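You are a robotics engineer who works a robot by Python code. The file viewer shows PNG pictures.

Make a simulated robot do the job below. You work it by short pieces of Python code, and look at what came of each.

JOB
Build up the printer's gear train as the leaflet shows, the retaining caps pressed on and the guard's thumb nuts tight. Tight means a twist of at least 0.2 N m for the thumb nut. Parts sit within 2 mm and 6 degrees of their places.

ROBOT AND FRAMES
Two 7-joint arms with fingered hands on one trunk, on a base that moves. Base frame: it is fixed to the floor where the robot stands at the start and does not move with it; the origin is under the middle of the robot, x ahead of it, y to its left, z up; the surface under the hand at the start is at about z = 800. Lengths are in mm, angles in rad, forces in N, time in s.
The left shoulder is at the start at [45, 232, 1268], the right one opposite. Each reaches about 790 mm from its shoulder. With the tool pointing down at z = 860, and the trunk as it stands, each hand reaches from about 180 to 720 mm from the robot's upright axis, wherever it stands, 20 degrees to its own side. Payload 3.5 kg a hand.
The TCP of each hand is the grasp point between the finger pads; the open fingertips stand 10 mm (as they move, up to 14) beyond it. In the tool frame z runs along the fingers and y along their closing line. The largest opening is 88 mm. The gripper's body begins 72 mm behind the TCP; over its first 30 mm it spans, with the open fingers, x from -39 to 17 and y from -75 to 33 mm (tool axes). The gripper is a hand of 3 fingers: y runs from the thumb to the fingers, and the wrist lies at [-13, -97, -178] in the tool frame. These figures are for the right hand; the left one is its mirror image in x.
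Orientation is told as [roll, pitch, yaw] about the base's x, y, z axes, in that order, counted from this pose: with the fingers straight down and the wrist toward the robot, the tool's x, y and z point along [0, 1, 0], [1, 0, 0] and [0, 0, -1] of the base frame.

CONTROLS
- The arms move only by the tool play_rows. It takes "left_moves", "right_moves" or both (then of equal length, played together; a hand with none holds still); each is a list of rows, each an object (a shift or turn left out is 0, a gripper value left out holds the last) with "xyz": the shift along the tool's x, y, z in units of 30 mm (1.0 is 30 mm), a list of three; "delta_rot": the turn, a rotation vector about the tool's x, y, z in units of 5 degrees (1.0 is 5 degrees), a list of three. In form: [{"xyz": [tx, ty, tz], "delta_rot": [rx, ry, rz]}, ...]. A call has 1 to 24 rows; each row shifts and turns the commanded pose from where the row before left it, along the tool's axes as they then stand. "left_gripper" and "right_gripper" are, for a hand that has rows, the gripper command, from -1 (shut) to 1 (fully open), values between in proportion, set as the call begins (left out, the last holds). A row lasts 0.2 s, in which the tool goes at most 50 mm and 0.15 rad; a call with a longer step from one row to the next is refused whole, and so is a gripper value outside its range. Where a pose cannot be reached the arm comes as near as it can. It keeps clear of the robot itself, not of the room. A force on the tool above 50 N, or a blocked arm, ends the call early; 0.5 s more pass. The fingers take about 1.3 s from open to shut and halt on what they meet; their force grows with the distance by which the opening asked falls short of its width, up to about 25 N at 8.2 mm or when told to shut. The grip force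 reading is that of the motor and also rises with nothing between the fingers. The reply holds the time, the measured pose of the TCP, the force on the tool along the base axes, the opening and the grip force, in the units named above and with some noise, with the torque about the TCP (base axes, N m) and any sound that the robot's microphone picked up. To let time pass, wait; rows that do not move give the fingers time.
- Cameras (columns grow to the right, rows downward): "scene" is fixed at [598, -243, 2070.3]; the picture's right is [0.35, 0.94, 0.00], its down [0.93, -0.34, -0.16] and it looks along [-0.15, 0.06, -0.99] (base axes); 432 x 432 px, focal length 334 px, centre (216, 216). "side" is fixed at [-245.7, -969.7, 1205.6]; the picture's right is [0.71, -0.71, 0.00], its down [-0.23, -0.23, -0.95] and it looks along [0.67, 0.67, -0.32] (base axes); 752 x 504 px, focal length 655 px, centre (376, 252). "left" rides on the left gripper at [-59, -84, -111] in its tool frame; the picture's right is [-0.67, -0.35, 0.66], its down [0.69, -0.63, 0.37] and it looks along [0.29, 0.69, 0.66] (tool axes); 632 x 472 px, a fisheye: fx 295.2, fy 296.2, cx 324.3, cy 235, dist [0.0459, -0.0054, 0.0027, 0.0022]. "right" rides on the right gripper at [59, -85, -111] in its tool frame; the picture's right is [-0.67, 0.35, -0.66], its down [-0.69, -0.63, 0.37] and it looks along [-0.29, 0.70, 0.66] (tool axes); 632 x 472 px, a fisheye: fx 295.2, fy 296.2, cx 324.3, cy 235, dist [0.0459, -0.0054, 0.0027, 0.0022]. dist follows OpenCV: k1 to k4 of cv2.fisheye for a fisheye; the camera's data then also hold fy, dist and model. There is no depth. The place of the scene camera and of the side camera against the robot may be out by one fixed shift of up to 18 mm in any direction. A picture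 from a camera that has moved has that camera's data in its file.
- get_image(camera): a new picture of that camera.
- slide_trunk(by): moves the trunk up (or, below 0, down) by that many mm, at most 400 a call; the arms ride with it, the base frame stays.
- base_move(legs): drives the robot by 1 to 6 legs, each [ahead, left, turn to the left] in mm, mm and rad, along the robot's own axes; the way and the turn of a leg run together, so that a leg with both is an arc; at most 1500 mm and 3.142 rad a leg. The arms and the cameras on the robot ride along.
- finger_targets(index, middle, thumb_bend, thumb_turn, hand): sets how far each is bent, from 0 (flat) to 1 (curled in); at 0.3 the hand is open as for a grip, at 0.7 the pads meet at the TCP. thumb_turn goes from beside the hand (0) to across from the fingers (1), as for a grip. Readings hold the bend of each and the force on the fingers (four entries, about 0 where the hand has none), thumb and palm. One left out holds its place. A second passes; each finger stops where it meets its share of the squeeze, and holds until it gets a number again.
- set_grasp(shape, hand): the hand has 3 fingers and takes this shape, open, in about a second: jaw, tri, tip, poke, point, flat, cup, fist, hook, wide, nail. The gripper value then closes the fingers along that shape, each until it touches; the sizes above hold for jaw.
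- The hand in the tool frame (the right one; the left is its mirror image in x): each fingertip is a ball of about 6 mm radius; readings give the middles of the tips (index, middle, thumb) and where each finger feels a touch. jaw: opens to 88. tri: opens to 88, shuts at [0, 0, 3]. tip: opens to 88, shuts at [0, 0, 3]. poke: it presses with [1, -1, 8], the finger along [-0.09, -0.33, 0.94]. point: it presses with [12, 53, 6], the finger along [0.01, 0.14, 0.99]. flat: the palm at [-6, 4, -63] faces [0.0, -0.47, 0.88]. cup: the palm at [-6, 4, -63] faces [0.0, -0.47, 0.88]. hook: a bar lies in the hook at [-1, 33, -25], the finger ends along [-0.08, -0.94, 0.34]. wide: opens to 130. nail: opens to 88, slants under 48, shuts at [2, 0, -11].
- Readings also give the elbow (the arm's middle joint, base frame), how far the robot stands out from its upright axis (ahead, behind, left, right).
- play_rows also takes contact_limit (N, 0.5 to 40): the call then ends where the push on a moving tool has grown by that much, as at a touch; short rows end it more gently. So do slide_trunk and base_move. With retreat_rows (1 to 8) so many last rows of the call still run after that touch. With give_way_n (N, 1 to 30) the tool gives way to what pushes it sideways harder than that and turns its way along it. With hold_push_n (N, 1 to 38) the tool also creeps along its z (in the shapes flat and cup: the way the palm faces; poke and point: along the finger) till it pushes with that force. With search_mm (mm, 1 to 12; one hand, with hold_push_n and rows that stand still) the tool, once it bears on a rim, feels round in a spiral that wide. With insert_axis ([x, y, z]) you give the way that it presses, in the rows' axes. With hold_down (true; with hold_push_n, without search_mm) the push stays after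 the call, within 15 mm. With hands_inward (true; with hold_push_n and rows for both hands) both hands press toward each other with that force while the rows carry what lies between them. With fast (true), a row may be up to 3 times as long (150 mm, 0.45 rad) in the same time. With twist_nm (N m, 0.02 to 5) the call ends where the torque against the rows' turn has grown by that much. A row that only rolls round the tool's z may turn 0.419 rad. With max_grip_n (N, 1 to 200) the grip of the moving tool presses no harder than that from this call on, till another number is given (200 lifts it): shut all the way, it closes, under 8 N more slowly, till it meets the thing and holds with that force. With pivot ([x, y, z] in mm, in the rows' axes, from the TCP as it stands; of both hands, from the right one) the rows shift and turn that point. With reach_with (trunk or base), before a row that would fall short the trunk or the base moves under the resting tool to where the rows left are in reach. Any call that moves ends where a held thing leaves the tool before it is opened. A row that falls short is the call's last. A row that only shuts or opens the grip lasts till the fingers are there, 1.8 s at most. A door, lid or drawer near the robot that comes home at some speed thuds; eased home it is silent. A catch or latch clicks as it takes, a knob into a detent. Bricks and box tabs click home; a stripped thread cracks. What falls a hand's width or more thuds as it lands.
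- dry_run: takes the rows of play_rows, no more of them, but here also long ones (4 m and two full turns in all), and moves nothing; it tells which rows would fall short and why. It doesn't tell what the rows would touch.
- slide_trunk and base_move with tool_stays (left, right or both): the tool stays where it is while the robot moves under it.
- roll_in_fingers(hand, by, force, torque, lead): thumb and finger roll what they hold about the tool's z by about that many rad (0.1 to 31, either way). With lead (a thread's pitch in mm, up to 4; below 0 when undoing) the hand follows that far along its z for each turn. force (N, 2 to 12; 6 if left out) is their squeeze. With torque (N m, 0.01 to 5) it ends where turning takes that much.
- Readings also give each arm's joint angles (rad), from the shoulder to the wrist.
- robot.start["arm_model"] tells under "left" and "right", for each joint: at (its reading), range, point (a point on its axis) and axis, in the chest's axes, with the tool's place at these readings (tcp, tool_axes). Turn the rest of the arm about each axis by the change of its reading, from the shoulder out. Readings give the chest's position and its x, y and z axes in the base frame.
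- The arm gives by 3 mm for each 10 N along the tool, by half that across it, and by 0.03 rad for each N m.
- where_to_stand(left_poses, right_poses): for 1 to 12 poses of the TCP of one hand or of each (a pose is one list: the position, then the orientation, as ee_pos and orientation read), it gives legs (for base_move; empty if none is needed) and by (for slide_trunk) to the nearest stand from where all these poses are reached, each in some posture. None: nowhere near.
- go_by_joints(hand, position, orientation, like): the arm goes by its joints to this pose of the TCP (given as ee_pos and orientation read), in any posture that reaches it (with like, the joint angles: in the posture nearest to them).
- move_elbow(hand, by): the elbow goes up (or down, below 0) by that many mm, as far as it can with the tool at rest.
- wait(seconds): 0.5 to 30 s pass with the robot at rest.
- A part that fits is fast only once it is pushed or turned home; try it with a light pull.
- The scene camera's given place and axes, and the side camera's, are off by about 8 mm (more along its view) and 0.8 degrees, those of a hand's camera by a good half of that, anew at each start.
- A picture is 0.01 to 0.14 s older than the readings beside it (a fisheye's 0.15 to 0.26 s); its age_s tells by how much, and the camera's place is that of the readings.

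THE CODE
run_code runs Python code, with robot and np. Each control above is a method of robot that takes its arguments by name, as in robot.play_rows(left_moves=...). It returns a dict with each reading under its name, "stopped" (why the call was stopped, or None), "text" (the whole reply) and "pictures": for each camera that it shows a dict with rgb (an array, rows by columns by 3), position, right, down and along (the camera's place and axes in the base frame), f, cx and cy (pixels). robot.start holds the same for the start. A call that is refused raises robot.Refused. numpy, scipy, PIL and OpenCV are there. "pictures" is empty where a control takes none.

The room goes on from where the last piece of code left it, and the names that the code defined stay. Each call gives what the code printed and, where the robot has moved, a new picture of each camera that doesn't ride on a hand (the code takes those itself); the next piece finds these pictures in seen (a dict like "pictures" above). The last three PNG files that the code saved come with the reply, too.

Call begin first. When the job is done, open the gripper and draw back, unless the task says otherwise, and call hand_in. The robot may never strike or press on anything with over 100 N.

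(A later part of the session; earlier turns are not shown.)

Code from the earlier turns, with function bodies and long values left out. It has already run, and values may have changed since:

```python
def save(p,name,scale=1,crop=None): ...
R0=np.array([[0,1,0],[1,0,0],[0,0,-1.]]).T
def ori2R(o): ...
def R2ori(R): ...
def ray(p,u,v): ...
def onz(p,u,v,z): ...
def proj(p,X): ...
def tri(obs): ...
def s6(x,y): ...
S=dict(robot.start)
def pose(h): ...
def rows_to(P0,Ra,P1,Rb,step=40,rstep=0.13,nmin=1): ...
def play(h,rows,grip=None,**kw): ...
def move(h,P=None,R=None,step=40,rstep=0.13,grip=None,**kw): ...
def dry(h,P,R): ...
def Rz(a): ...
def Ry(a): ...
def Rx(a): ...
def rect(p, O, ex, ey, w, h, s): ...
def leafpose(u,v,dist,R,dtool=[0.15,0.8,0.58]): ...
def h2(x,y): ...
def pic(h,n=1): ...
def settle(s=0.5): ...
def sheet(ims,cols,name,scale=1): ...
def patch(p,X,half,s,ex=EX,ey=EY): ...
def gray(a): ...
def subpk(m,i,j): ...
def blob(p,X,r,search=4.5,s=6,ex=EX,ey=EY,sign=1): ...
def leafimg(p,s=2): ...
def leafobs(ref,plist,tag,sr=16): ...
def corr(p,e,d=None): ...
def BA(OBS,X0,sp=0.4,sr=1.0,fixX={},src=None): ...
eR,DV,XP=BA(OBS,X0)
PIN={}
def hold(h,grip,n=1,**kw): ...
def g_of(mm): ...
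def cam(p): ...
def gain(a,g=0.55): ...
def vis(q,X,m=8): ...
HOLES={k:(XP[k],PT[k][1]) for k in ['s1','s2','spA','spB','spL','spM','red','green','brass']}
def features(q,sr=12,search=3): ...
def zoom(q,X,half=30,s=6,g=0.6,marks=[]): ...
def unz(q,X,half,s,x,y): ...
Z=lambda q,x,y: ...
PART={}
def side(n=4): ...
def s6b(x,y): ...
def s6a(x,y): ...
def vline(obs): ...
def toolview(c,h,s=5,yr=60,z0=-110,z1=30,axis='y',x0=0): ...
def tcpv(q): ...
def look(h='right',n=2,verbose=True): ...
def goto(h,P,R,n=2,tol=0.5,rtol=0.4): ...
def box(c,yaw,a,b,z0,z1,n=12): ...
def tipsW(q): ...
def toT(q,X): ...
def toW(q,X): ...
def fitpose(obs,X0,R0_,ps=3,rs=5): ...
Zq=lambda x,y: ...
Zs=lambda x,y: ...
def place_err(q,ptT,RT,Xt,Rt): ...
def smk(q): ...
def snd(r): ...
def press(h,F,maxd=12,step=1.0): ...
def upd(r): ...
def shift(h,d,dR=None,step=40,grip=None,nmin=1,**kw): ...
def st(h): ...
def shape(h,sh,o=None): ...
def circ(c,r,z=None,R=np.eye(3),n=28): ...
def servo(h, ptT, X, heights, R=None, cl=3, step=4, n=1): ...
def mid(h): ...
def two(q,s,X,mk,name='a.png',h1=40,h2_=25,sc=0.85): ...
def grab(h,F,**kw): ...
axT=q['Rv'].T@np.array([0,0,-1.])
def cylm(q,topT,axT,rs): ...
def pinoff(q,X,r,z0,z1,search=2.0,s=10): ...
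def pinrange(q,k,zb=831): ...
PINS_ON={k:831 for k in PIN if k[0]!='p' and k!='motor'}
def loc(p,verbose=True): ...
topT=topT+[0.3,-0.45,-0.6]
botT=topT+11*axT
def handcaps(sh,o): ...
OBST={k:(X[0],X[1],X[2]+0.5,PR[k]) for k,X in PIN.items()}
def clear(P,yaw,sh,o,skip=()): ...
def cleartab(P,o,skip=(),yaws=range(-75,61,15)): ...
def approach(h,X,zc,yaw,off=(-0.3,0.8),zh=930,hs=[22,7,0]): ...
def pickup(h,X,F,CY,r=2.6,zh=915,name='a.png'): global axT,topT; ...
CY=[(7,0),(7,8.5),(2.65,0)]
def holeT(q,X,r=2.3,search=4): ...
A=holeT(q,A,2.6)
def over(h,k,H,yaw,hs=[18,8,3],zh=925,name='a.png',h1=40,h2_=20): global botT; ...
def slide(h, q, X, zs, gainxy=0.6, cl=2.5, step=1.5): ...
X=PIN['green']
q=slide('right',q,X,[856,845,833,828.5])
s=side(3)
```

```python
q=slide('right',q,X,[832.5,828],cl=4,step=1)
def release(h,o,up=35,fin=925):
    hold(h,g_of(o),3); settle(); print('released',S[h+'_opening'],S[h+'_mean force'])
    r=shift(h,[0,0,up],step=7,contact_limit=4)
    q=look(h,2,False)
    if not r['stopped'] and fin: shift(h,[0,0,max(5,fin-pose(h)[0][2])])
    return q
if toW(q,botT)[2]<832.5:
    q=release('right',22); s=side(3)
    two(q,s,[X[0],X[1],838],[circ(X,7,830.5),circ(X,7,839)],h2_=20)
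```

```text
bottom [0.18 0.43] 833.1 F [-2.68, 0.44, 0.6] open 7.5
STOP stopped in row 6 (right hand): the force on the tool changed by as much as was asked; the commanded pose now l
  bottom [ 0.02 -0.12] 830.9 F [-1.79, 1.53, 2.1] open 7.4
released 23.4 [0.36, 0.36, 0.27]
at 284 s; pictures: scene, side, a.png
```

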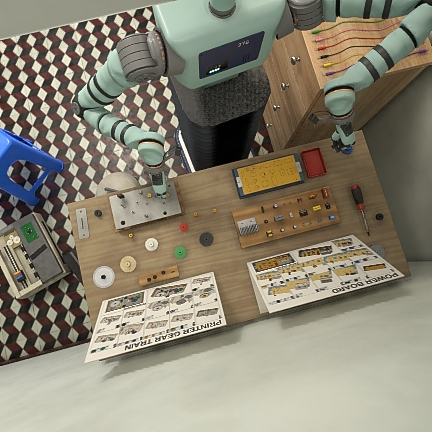

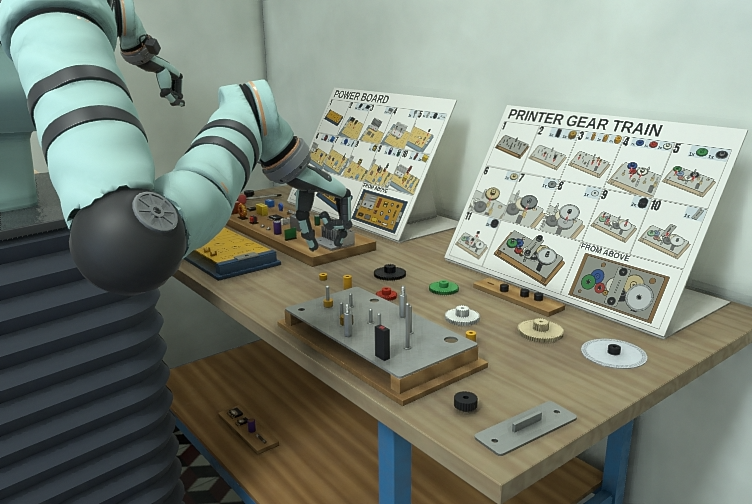

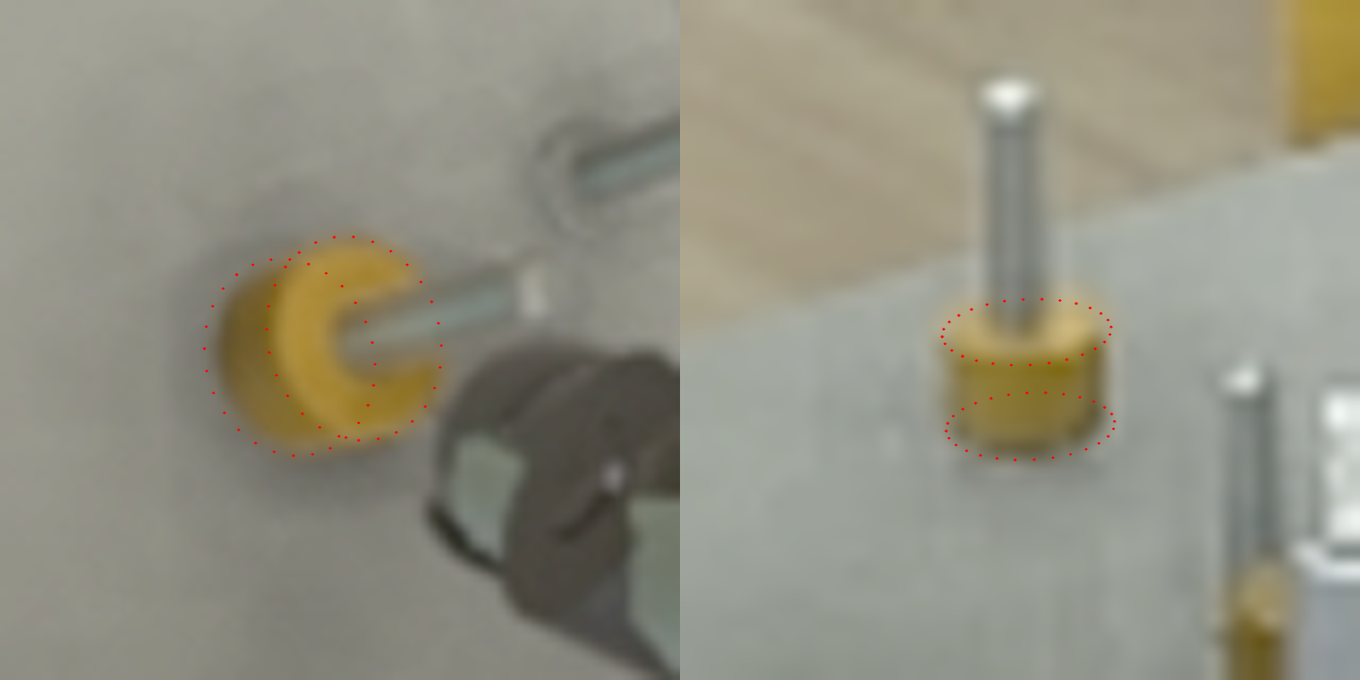

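```python
PINS_ON['green']=842; OBST['spG']=(*PIN['green'][:2],839.5,7)
hold('right',g_of(26),2)
A=XP['spB'].copy(); HOLES.pop('spB')
q=approach('right',A,807.2,5,off=(0.5,-0.5)); A=holeT(q,A,2.6); print(toT(q,A),S['right_fingertips'],S['right_elbow'])
CY=[(7,0),(7,8.3),(2.65,0)]
q,s=pickup('right',A,7,CY,name='b.png')
PINS_ON.pop('black')
q,s=over('right','black',8.3,5)
```

```text
at [ 1.74  0.13 23.12] d [0.04 1.52 0.29] F [-0.18, 0.06, 0.28]
  at [-0.35 -1.15  7.53] d [0.67 1.57 0.44] F [0.01, 0.0, 0.07]
STOP stopped in row 2 (right hand): the force on the tool changed by as much as was asked; the commanded pose now l
  at [-1.65 -0.83  0.55] d [0.42 1.28 0.15] F [-0.06, 0.43, 1.68]
  hole (array([ 414.19, -173.53,  809.15]), 24.1)
[0.97 0.64 0.65] [[-0.1, 19.0, 3.1], [-6.8, -3.5, -40.3], [0.3, -19.9, 1.0]] [81.4, -359.1, 966.6]
grip 7.4 [[0.4, 9.0, 4.0], [-7.0, -2.7, -45.3], [0.6, -10.6, 2.1]] [9.4, 0.0, 0.0, 0.0, 7.2, 0.0] [[0.2, 6.5, 5.8], None, [-0.1, -7.2, 2.1]] [-0.23, 0.59, 2.06]
  hole None
topT [1.08 0.99 1.06]
  hole (array([ 411.56, -171.51,  913.3 ]), 13.8)
drift [-2.05  0.15  0.  ] 7.2
  at [ 0.75  0.05 17.32] d [-0.72 -0.21 -0.09] F [0.29, -0.07, 0.17]
  at [ 0.26 -0.11  7.1 ] d [-0.33 -0.29  0.38] F [0.21, -0.37, -0.04]
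  at [0.11 0.84 2.36] d [ 0.35 -0.53  0.05] F [-0.37, -0.03, 0.37]
elbow [-97.7, -438.5, 1046.0]
at 309 s; pictures: scene, side, b.png, a.png
```

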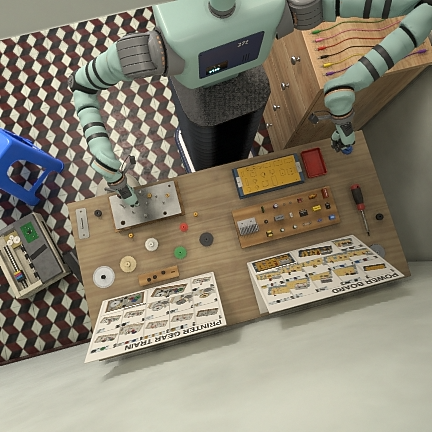

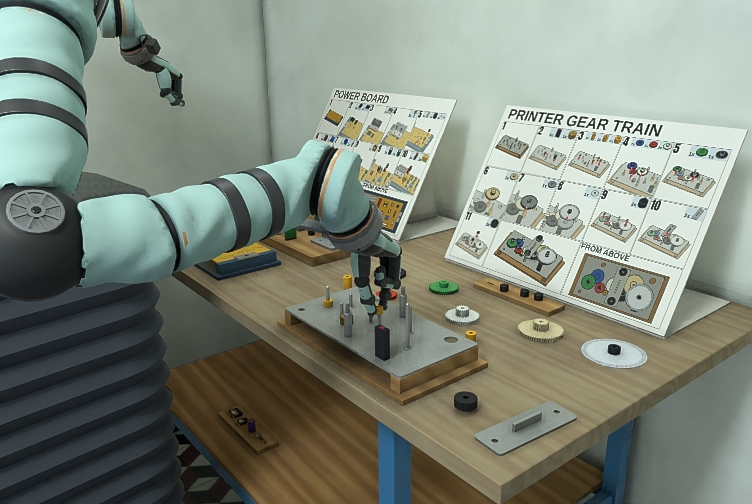

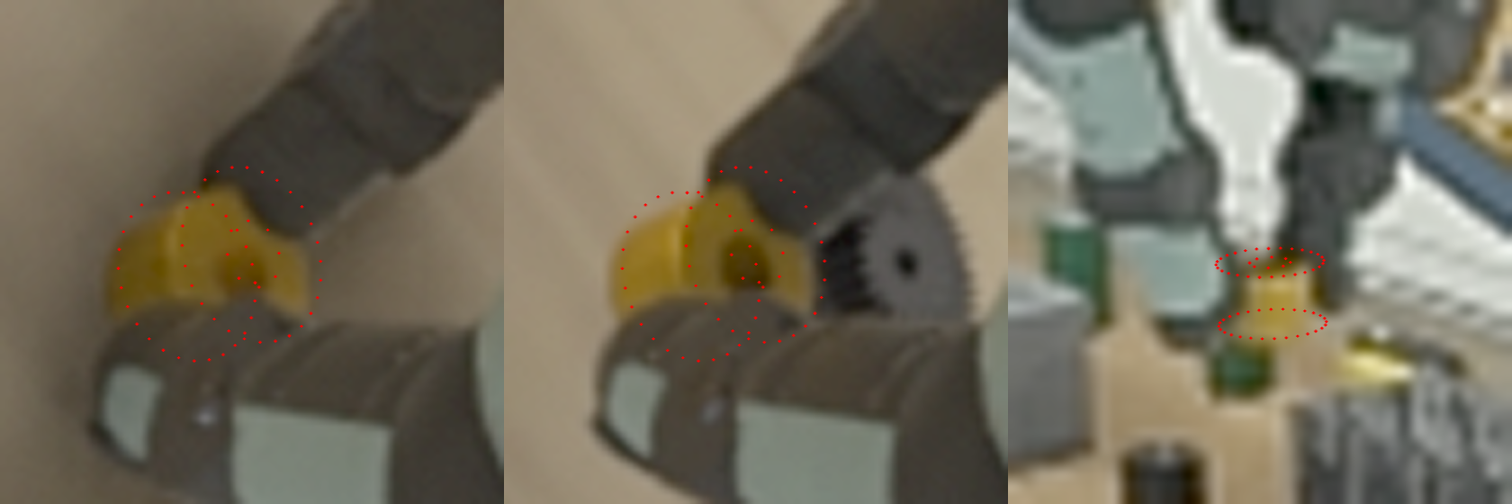

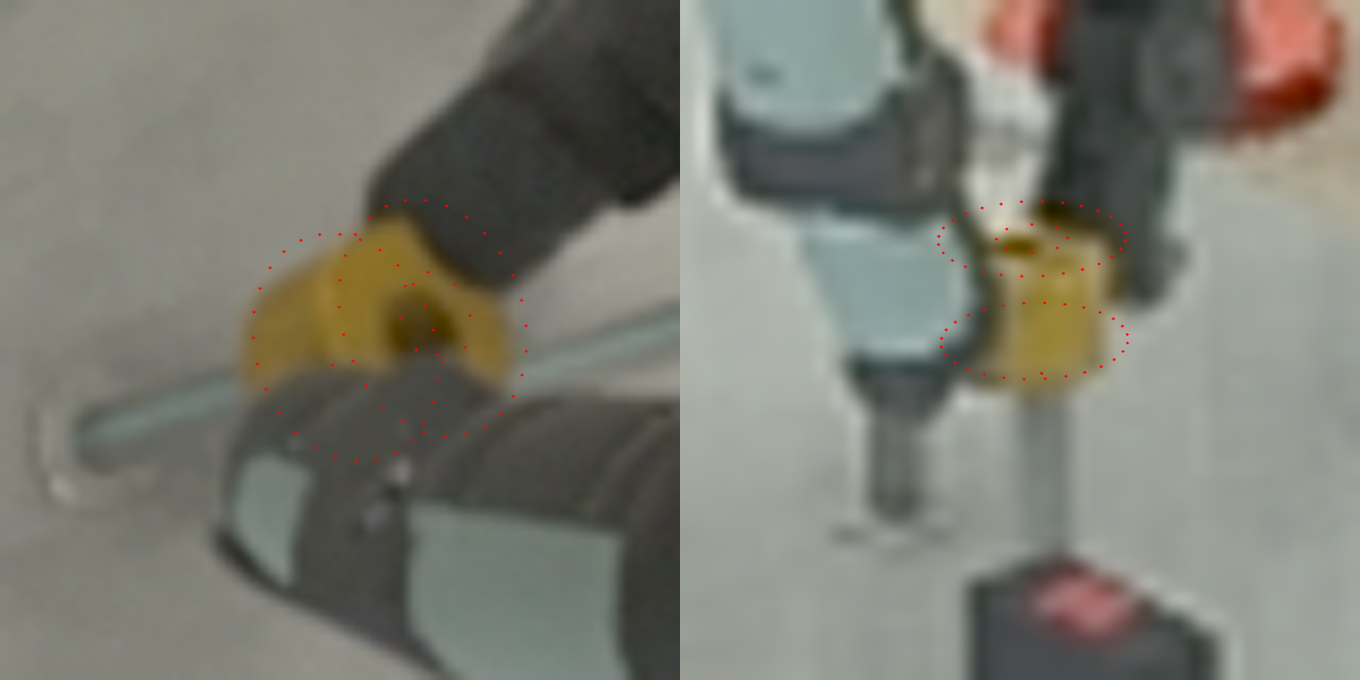

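```python
topT=topT+[0.1,-1.8,0]; botT=topT+8.3*axT; X=PIN['black']
q=servo('right',botT,X,[7,2.5],None,step=2)
s=side(3); two(q,s,toW(q,botT),cylm(q,topT,axT,CY)+[X],'b.png',h2_=20)
q=slide('right',q,X,[853,843,833,828],cl=4,step=1.2)
if toW(q,botT)[2]<832.5:
    q=release('right',21); s=side(3)
    two(q,s,[X[0],X[1],838],[circ(X,7,831),circ(X,7,839.3)],h2_=20)
```

```text
at [-0.27 -0.75  6.38] d [-0.15 -0.3   0.35] F [-0.15, -0.17, -0.04]
  at [-0.04  0.18  3.16] d [-1.1   0.65 -0.14] F [0.17, 0.09, -0.19]
  bottom [-0.15  0.05] 853.7 F [-0.12, 0.27, -0.22] open 5.9
  bottom [-0.44 -0.11] 843.1 F [0.25, -0.03, 0.2] open 5.9
  bottom [-0.35  0.16] 833.4 F [0.1, -0.31, -0.06] open 5.9
STOP stopped in row 5 (right hand): the force on the tool changed by as much as was asked; the commanded pose now l
  bottom [-0.64  0.19] 831.3 F [0.16, -0.91, 2.08] open 7.0
released 24.0 [0.08, 0.0, 0.4]
at 327 s; pictures: scene, side, b.png, a.png
```

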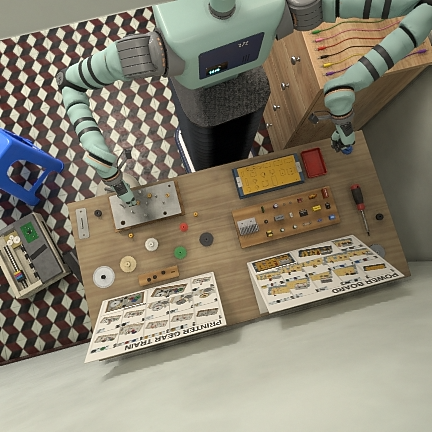

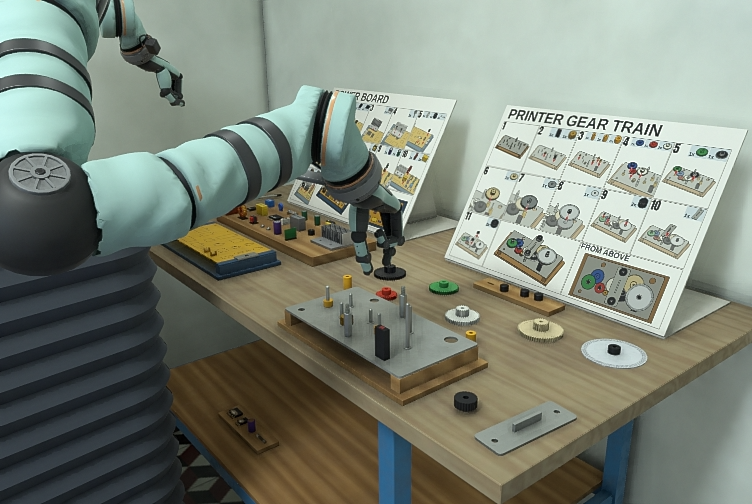

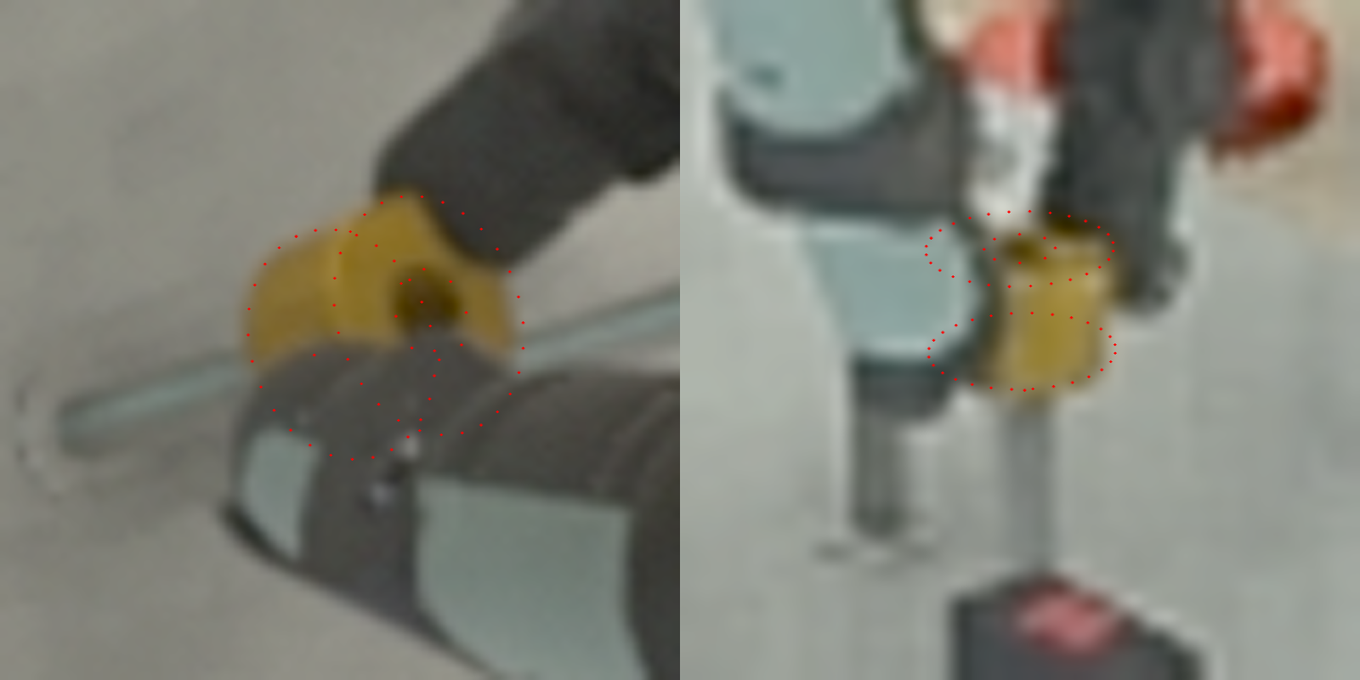

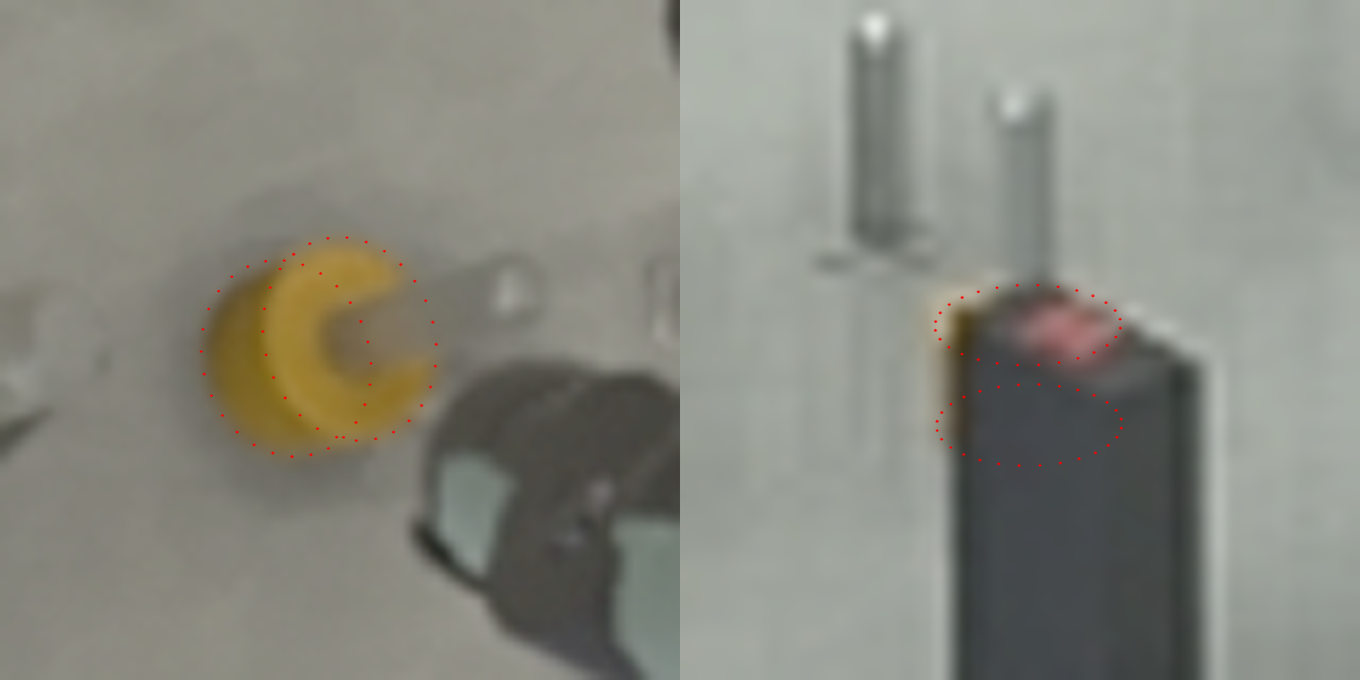

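```python
PINS_ON['black']=842; OBST['spK']=(*PIN['black'][:2],839.5,7)
upd(robot.move_elbow(hand='right',by=120)); print(S['right_elbow'],S['right_ee_pos'])
def pickup(h,X,F,CY,r=2.6,zh=915,name='b.png'):
    global topT,axT
    grab(h,F); q=look(h,2,False); T0=toT(q,X); m=mid(h); T0[1]=m[1]
    H=holeT(q,toW(q,T0),r,2.5); topT=toT(q,H); axT=q['Rv'].T@np.array([0,0,-1.]); print('prior',T0,'topT',topT)
    i1=zoom(q,H,40,7,marks=cylm(q,topT,axT,CY))
    shift(h,[0,0,24],step=6); shift(h,[0,0,zh-pose(h)[0][2]]); q=look(h,2,False); s=side(3); H=toW(q,topT); print('drift',holeT(q,H,r,2.5)-H, S[h+'_opening'])
    sheet([i1,zoom(q,H,40,7,marks=cylm(q,topT,axT,CY)),zoom(s,toW(q,topT+axT*CY[1][1]/2),20,14,marks=cylm(q,topT,axT,CY))],3,name,0.8)
    return q,s
hold('right',g_of(26),2)
A=XP['spM'].copy(); HOLES.pop('spM')
q=approach('right',A,811,-45,off=(0.5,-0.5),hs=[25,9,0]); A=holeT(q,A,2.6); print(toT(q,A),S['right_fingertips'],S['right_elbow'])
CY=[(7,0),(7,16.5),(2.65,0)]
q,s=pickup('right',A,8,CY,zh=925)
PINS_ON.pop('beige')
q,s=over('right','beige',16.5,-45,hs=[18,8,4])
```

```text
[-72.7, -520.4, 1184.9] [289.2, -434.6, 925.3]
  at [-0.8  -1.82 25.61] d [-0.41  0.76 -0.13] F [-0.34, 0.14, -0.12]
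  at [ 0.75 -0.39  9.45] d [-0.72  0.71 -0.46] F [-0.16, -0.47, 0.26]
  at [ 0.52  0.26 -0.09] d [-0.46  0.16 -0.18] F [0.43, -0.01, 0.04]
  hole (array([ 391.44, -501.85,  817.01]), 57.0)
[-0.33 -0.64 -3.7 ] [[0.5, 19.2, 2.8], [-6.8, -3.4, -39.7], [-0.5, -18.3, 2.0]] [36.1, -479.5, 1053.3]
grip 10.7 [[0.9, 11.1, 3.2], [-6.9, -3.1, -44.7], [0.3, -9.9, 1.7]] [6.5, 0.0, 0.1, 0.1, 6.6, 0.1] [[0.1, 7.1, 2.9], None, [1.0, -4.6, 1.2]] [-0.09, 0.1, -0.51]
  hole (array([ 393.19, -503.64,  817.  ]), 42.1)
prior [-0.31  0.6  -3.68] topT [-0.35  1.85 -3.68]
  hole (array([ 391.96, -502.17,  928.85]), 42.5)
drift [0.34 0.46 0.  ] 10.7
  at [ 0.59 -0.64 18.45] d [-0.79  0.94 -0.29] F [-0.02, -0.11, 0.46]
  at [0.4  0.5  7.04] d [-0.82  0.86  0.51] F [-0.09, -0.15, 0.14]
  at [-0.84  0.06  5.04] d [-1.14  0.36 -0.55] F [0.12, -0.17, 0.29]
elbow [-31.3, -496.2, 1092.8]
at 349 s; pictures: scene, side, b.png, a.png
```

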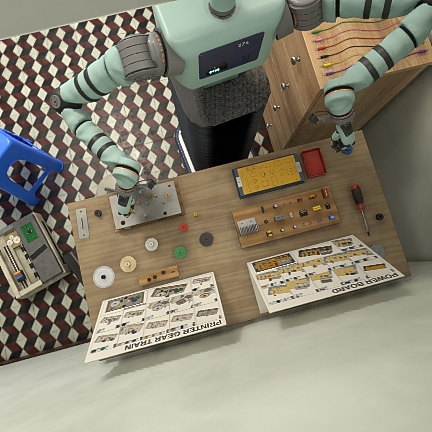

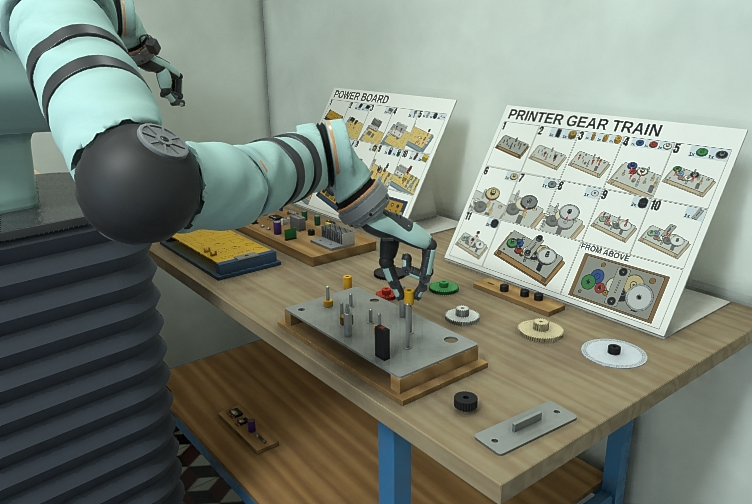

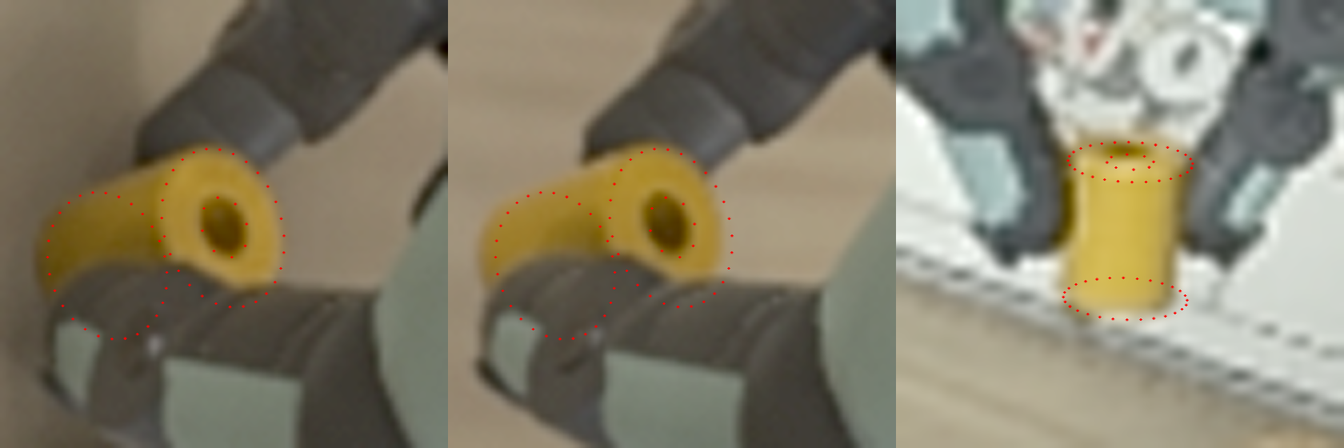

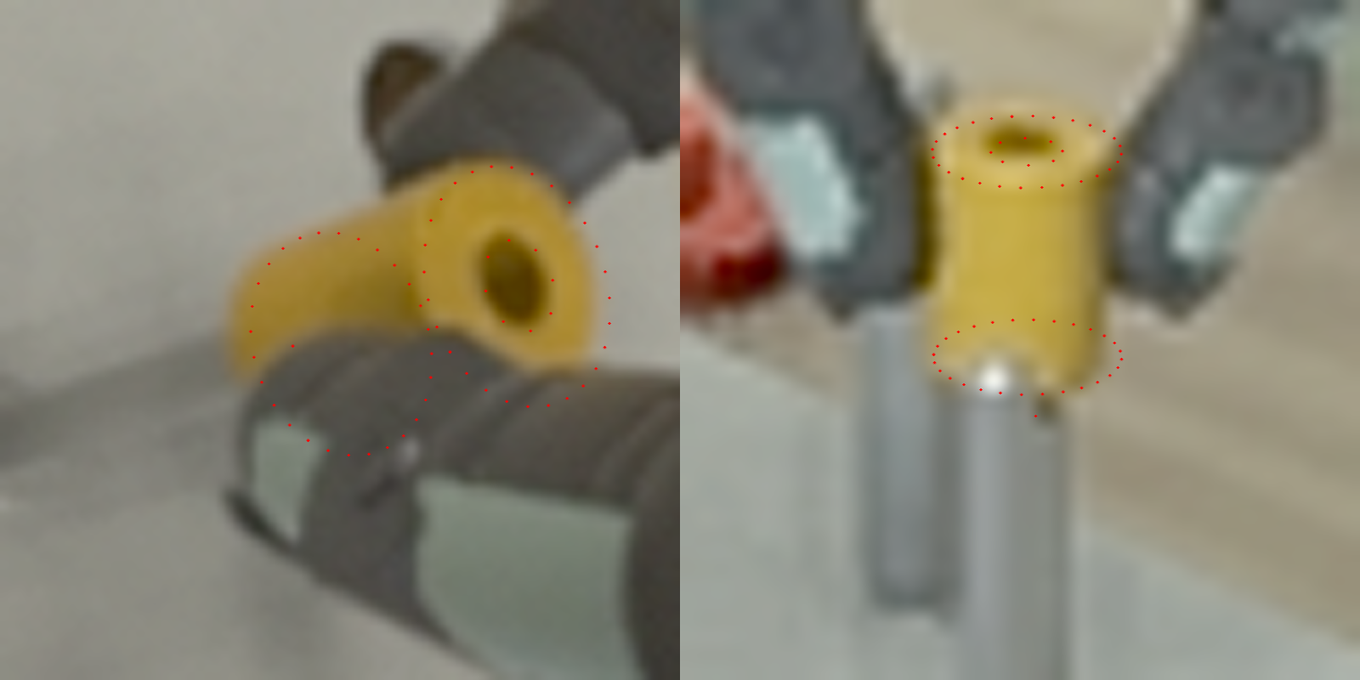

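```python
def adj(q,s,T,dq,ds,sq=8.5,ss=17):
    X=toW(q,T); a=proj(q,X)+np.array(dq)/sq; b=proj(s,X)+np.array(ds)/ss
    Y,e=tri([(q,*a),(s,*b)]); print('  adj',toT(q,Y)-T,e); return toT(q,Y)
botT=adj(q,s,botT,(-21,0),(-17,-3)); topT=adj(q,s,topT,(-9,-3),(-6,-11)); Hh=np.linalg.norm(botT-topT); axT=(botT-topT)/Hh; print(Hh,axT)
CY=[(7,0),(7,Hh),(2.65,0)]; X=PIN['beige']
shift('right',[0,0,5]); q=servo('right',botT,X,[6,2.5],None,step=2)
s=side(3); two(q,s,toW(q,botT),cylm(q,topT,axT,CY)+[X],'b.png',h2_=20,sc=0.6)
q=slide('right',q,X,[861,850,840,833,828],cl=4,step=1.2)
if toW(q,botT)[2]<833:
    q=release('right',21); s=side(3)
    two(q,s,[X[0],X[1],843],[circ(X,7,831),circ(X,7,848)],h2_=20,sc=0.6)
```

```text
adj [ 1.21 -1.08  0.18] [array([-0.2,  0.3]), array([ 0.1, -0.1])]
  adj [ 0.88 -0.49 -0.46] [array([ 0.1, -0.2]), array([-0.1,  0. ])]
17.14888627855892 [ 0.02 -0.03  1.  ]
  at [ 0.33 -0.11  5.92] d [-1.45  0.37  0.44] F [0.17, 0.23, -0.4]
  at [-0.7  -0.08  3.64] d [-1.46  0.8  -0.3 ] F [-0.12, 0.42, -0.07]
  bottom [-0.33 -0.09] 861.0 F [0.03, -0.41, 0.25] open 10.7
  bottom [-0.37  0.4 ] 848.8 F [0.49, -0.37, 0.66] open 10.7
  bottom [-0.52 -0.01] 840.8 F [0.9, -0.09, 0.17] open 9.8
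  bottom [-0.5  -0.52] 832.8 F [3.76, -0.33, 0.08] open 10.1
STOP stopped in row 5 (right hand): the force on the tool changed by as much as was asked; the commanded pose now l
  bottom [0.07 0.17] 830.4 F [0.78, -0.71, 2.04] open 10.2
released 21.6 [-0.07, -0.48, 0.16]
at 371 s; pictures: scene, side, b.png, a.png
```

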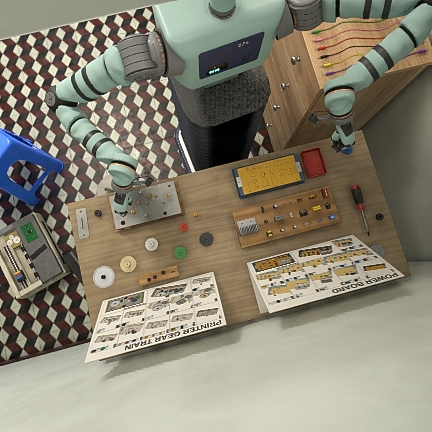

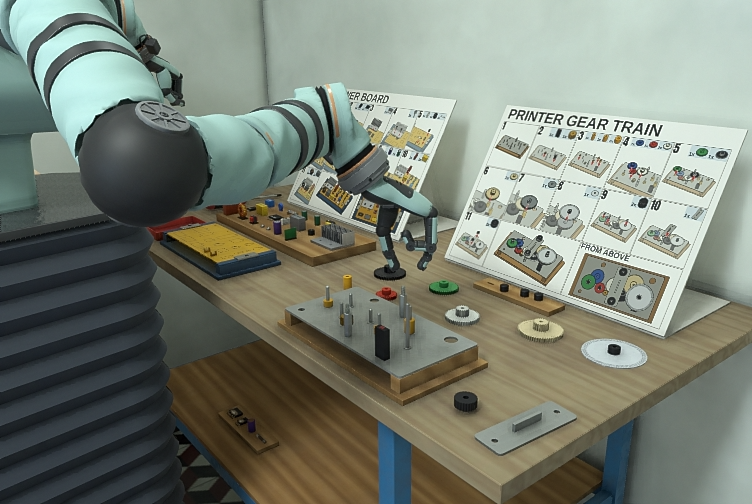

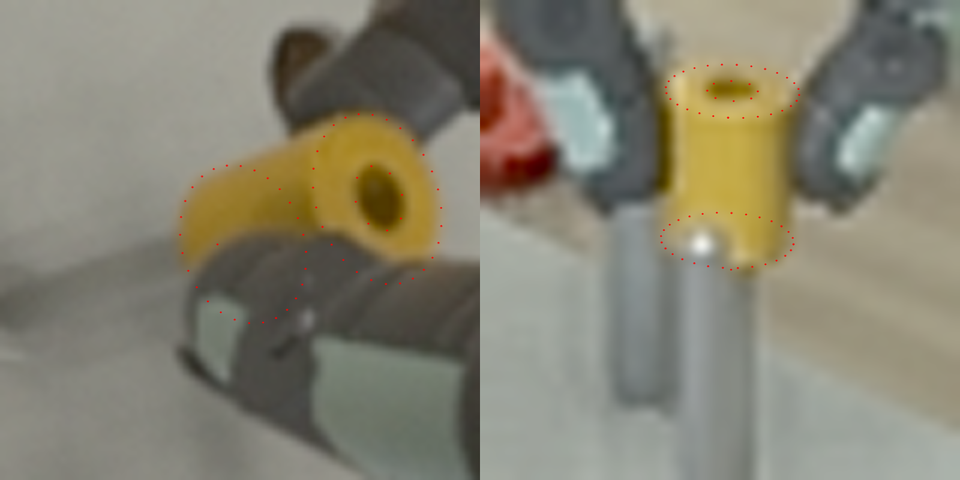

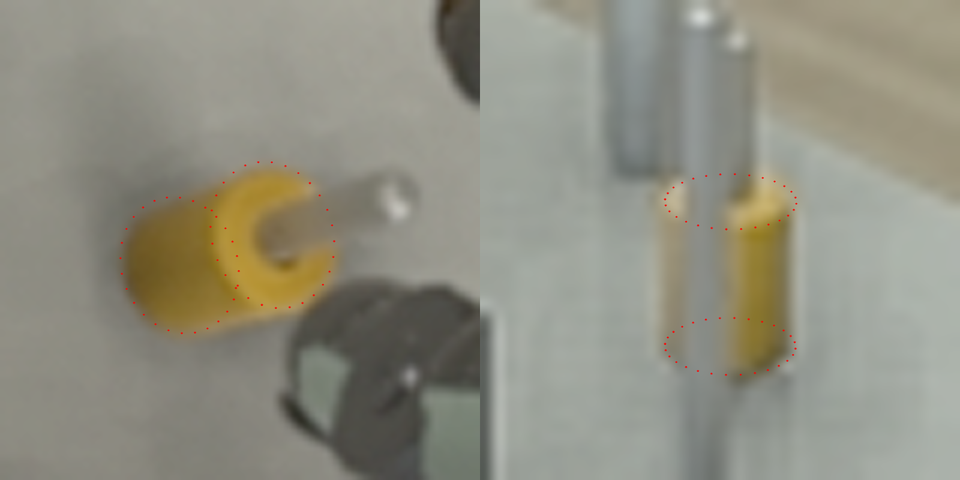

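```python
PINS_ON['beige']=851; OBST['spBe']=(*PIN['beige'][:2],848,7)
print(clear([*PIN['grey'][:2],855],-45,'tip',22,['grey']))
hold('right',g_of(26),2)
A=XP['spL'].copy(); HOLES.pop('spL')
q=approach('right',A,821,-15,off=(0.5,0),hs=[25,9,0]); A=holeT(q,A,2.6); print(toT(q,A),S['right_fingertips'],S['right_elbow'])
CY=[(7,0),(7,26.5),(2.65,0)]
q,s=pickup('right',A,8,CY,zh=950)
PINS_ON.pop('grey')
q,s=over('right','grey',26.5,-45,hs=[18,9],zh=955)
```

```text
(np.float64(9.8), 'sens2')
  at [ 0.45  0.49 26.04] d [-0.26  0.67 -0.7 ] F [0.61, 0.16, 0.08]
  at [-0.39  0.6   8.35] d [-0.14  0.68 -0.55] F [0.01, 0.23, 0.18]
  at [-0.06  0.79  0.76] d [-0.2   1.01 -0.52] F [0.1, 0.28, 0.06]
  hole (array([ 404.39, -245.41,  827.01]), 22.7)
[-0.52 -0.07 -2.95] [[0.1, 19.0, 3.2], [-6.9, -3.2, -40.1], [-0.1, -19.5, 1.4]] [97.7, -428.7, 1014.9]
grip 9.7 [[0.6, 10.4, 2.4], [-7.2, -2.8, -45.1], [-0.2, -9.7, 2.1]] [7.4, 0.0, 0.0, 0.0, 7.4, 0.0] [[1.1, 6.8, 2.7], None, [0.1, -5.9, 1.7]] [-0.25, 0.01, 0.1]
  hole (array([ 404.81, -245.76,  827.01]), 10.8)
prior [-0.43  0.25 -2.95] topT [-0.66  0.43 -2.95]
  hole (array([ 405.53, -247.93,  951.9 ]), 24.1)
drift [ 0.5  -0.01  0.  ] 8.3
  at [-0.27  0.85 17.73] d [-1.05  0.23  0.13] F [-0.27, 0.19, -0.05]
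  at [ 0.47 -0.35 10.11] d [-0.71  0.75 -0.21] F [-0.06, -0.12, 0.02]
elbow [-70.9, -491.3, 1104.6]
at 394 s; pictures: scene, side, b.png, a.png
```

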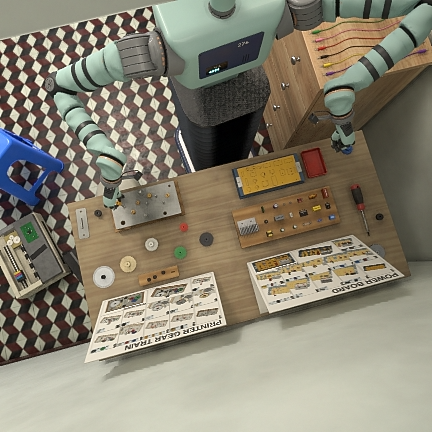

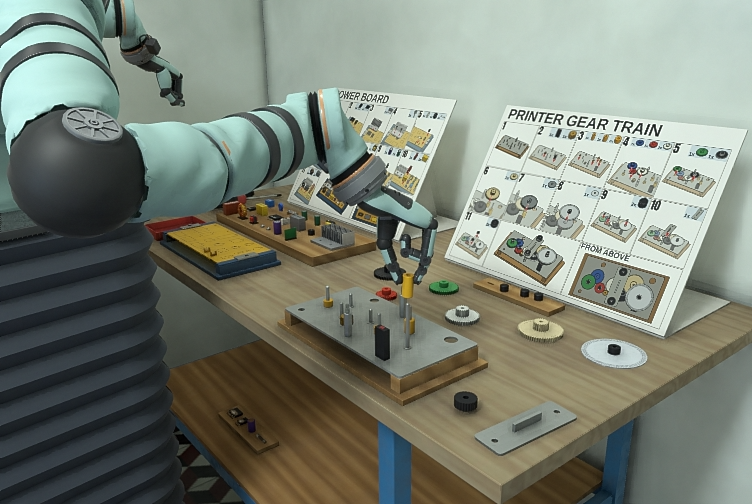

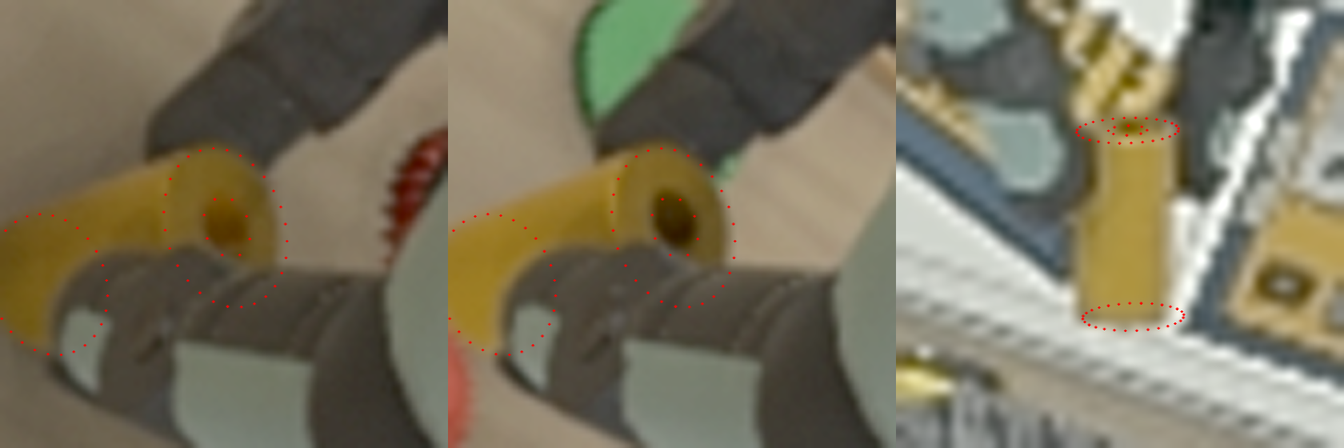

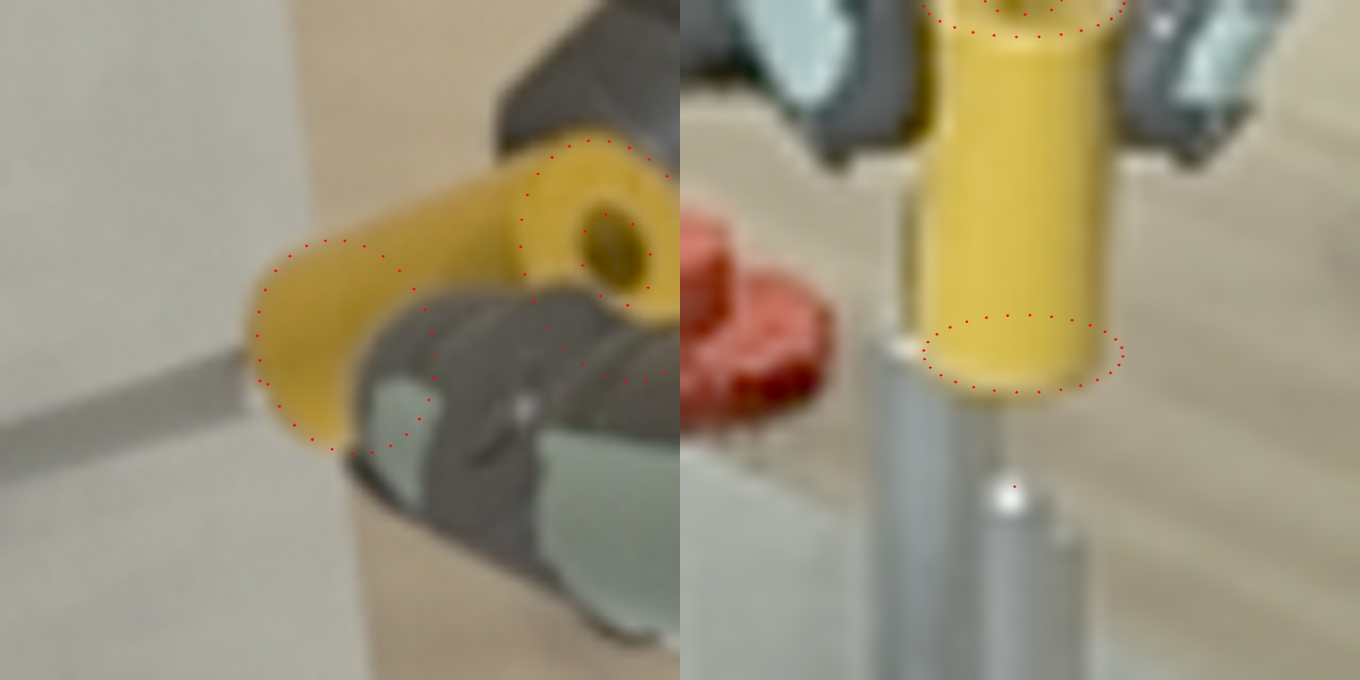

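```python
botT=adj(q,s,botT,(-10,-2),(-12,5)); topT=adj(q,s,topT,(-3,-2),(-2,3)); Hh=np.linalg.norm(botT-topT); axT=(botT-topT)/Hh; print(Hh,axT)
CY=[(7,0),(7,Hh),(2.65,0)]; X=PIN['grey']
q=servo('right',botT,X,[6,2.5],None,step=2)
q=slide('right',q,X,[883,872,858,845,834,828],cl=4,step=1.5)
print(S['right_finger forces'],S['right_touch'])
s=side(3); two(q,s,toW(q,topT),cylm(q,topT,axT,CY)+[X],'b.png',h2_=40,sc=0.6)
if toW(q,botT)[2]<833:
    q=release('right',22,up=50); s=side(3)
    two(q,s,[X[0],X[1],848],[circ(X,7,831),circ(X,7,857.3)],h2_=25,sc=0.6)
```

```text
adj [ 0.52 -0.52  0.41] [array([-0.3,  0.5]), array([ 0.3, -0.1])]
  adj [ 0.13 -0.03  0.2 ] [array([-0.1,  0.2]), array([ 0.1, -0.1])]
26.71678763288092 [ 0.01 -0.02  1.  ]
  at [0.45 0.42 5.3 ] d [-0.59  0.08 -0.08] F [0.23, -0.06, -0.19]
  at [-0.58  0.45  2.58] d [-0.2   0.5  -0.31] F [0.04, -0.22, 0.36]
  bottom [-0.93 -0.37] 883.4 F [0.24, 0.1, -0.05] open 8.9
  bottom [-0.63  0.54] 871.3 F [-0.08, 0.0, 0.11] open 7.9
  bottom [-0.2  -0.09] 857.4 F [-0.09, 1.08, 0.24] open 7.7
  bottom [ 0.57 -0.23] 846.3 F [0.18, 0.33, -0.26] open 7.7
STOP stopped in row 9 (right hand): the force on the tool changed by as much as was asked; the commanded pose now l
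  bottom [-0.05 -0.56] 834.5 F [-0.2, -0.11, 0.3] open 8.4
[7.5, 1.2, 0.0, 0.0, 7.6, 0.1] [[0.1, 7.4, 3.2], [-2.8, 0.6, -29.2], [0.5, -5.4, 1.9]]
at 410 s; pictures: scene, side, b.png
```

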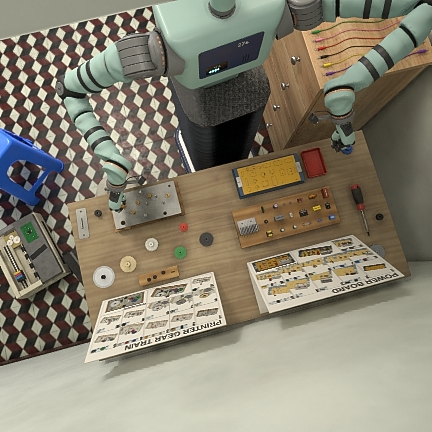

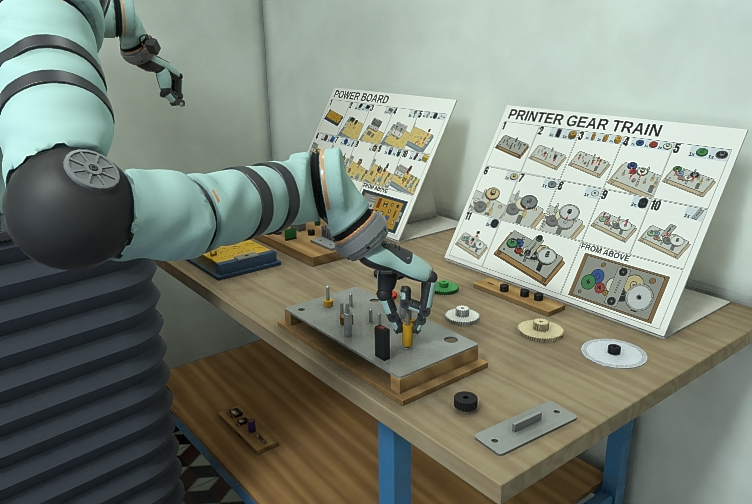

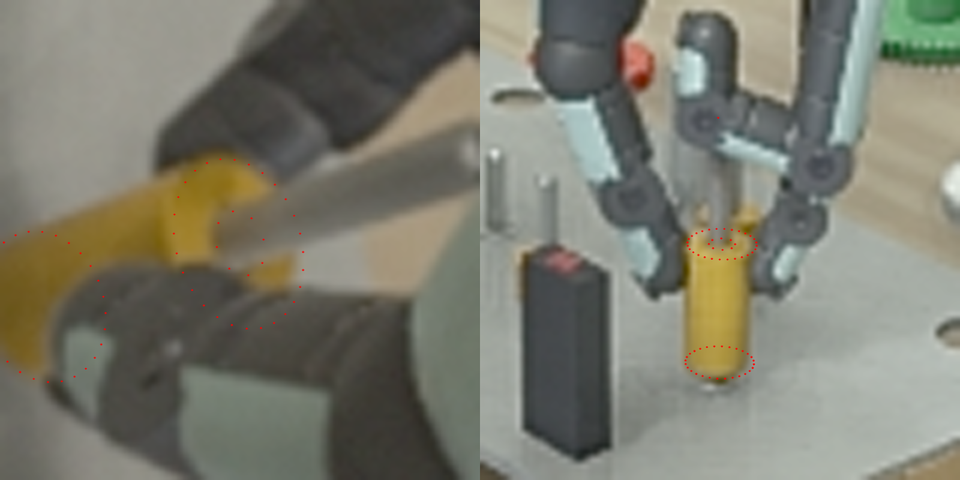

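```python
q=release('right',22,up=50,fin=950); s=side(3)
two(q,s,[X[0],X[1],848],[circ(X,7,831),circ(X,7,857.3)],h2_=25,sc=0.6)
PINS_ON['grey']=860; OBST['spGr']=(*PIN['grey'][:2],857.5,7)
# gear dimensions from the earlier close views
def prof(c,X,R,zs,s=8):
    return zoom(c,X,int(R*1.9)+6,max(3,int(330/(R*1.9+6))),marks=[circ(X,r,z,n=36) for r,z in zs])
G={'red':(XP['red'],[(16,800.4),(16,806.4),(7,806.4),(7,814.3)]),'green':(XP['green'],[(23,800.4),(23,806.4),(7,806.4),(7,814.3)]),'white':(PART['white'],[(23,800.4),(23,806.4),(9,806.4),(9,816.4)]),'black':(PART['black'],[(26,800.4),(26,806.4),(9,806.4),(9,816.4)]),'beige':(PART['beige'],[(30,800.4),(30,806.4),(10,806.4),(10,816.4)]),'disc':(PART['disc'],[(40,801.4),(7,801.4),(7,810.4)])}
sheet([zoom(s,X,40,8,marks=[circ(X,r,z,n=36) for r,z in zs]) for X,zs in G.values()],3,'b.png',0.9)
```

```text
released 21.2 [-0.71, -0.57, -0.36]
at 416 s; pictures: scene, side, a.png, b.png
```

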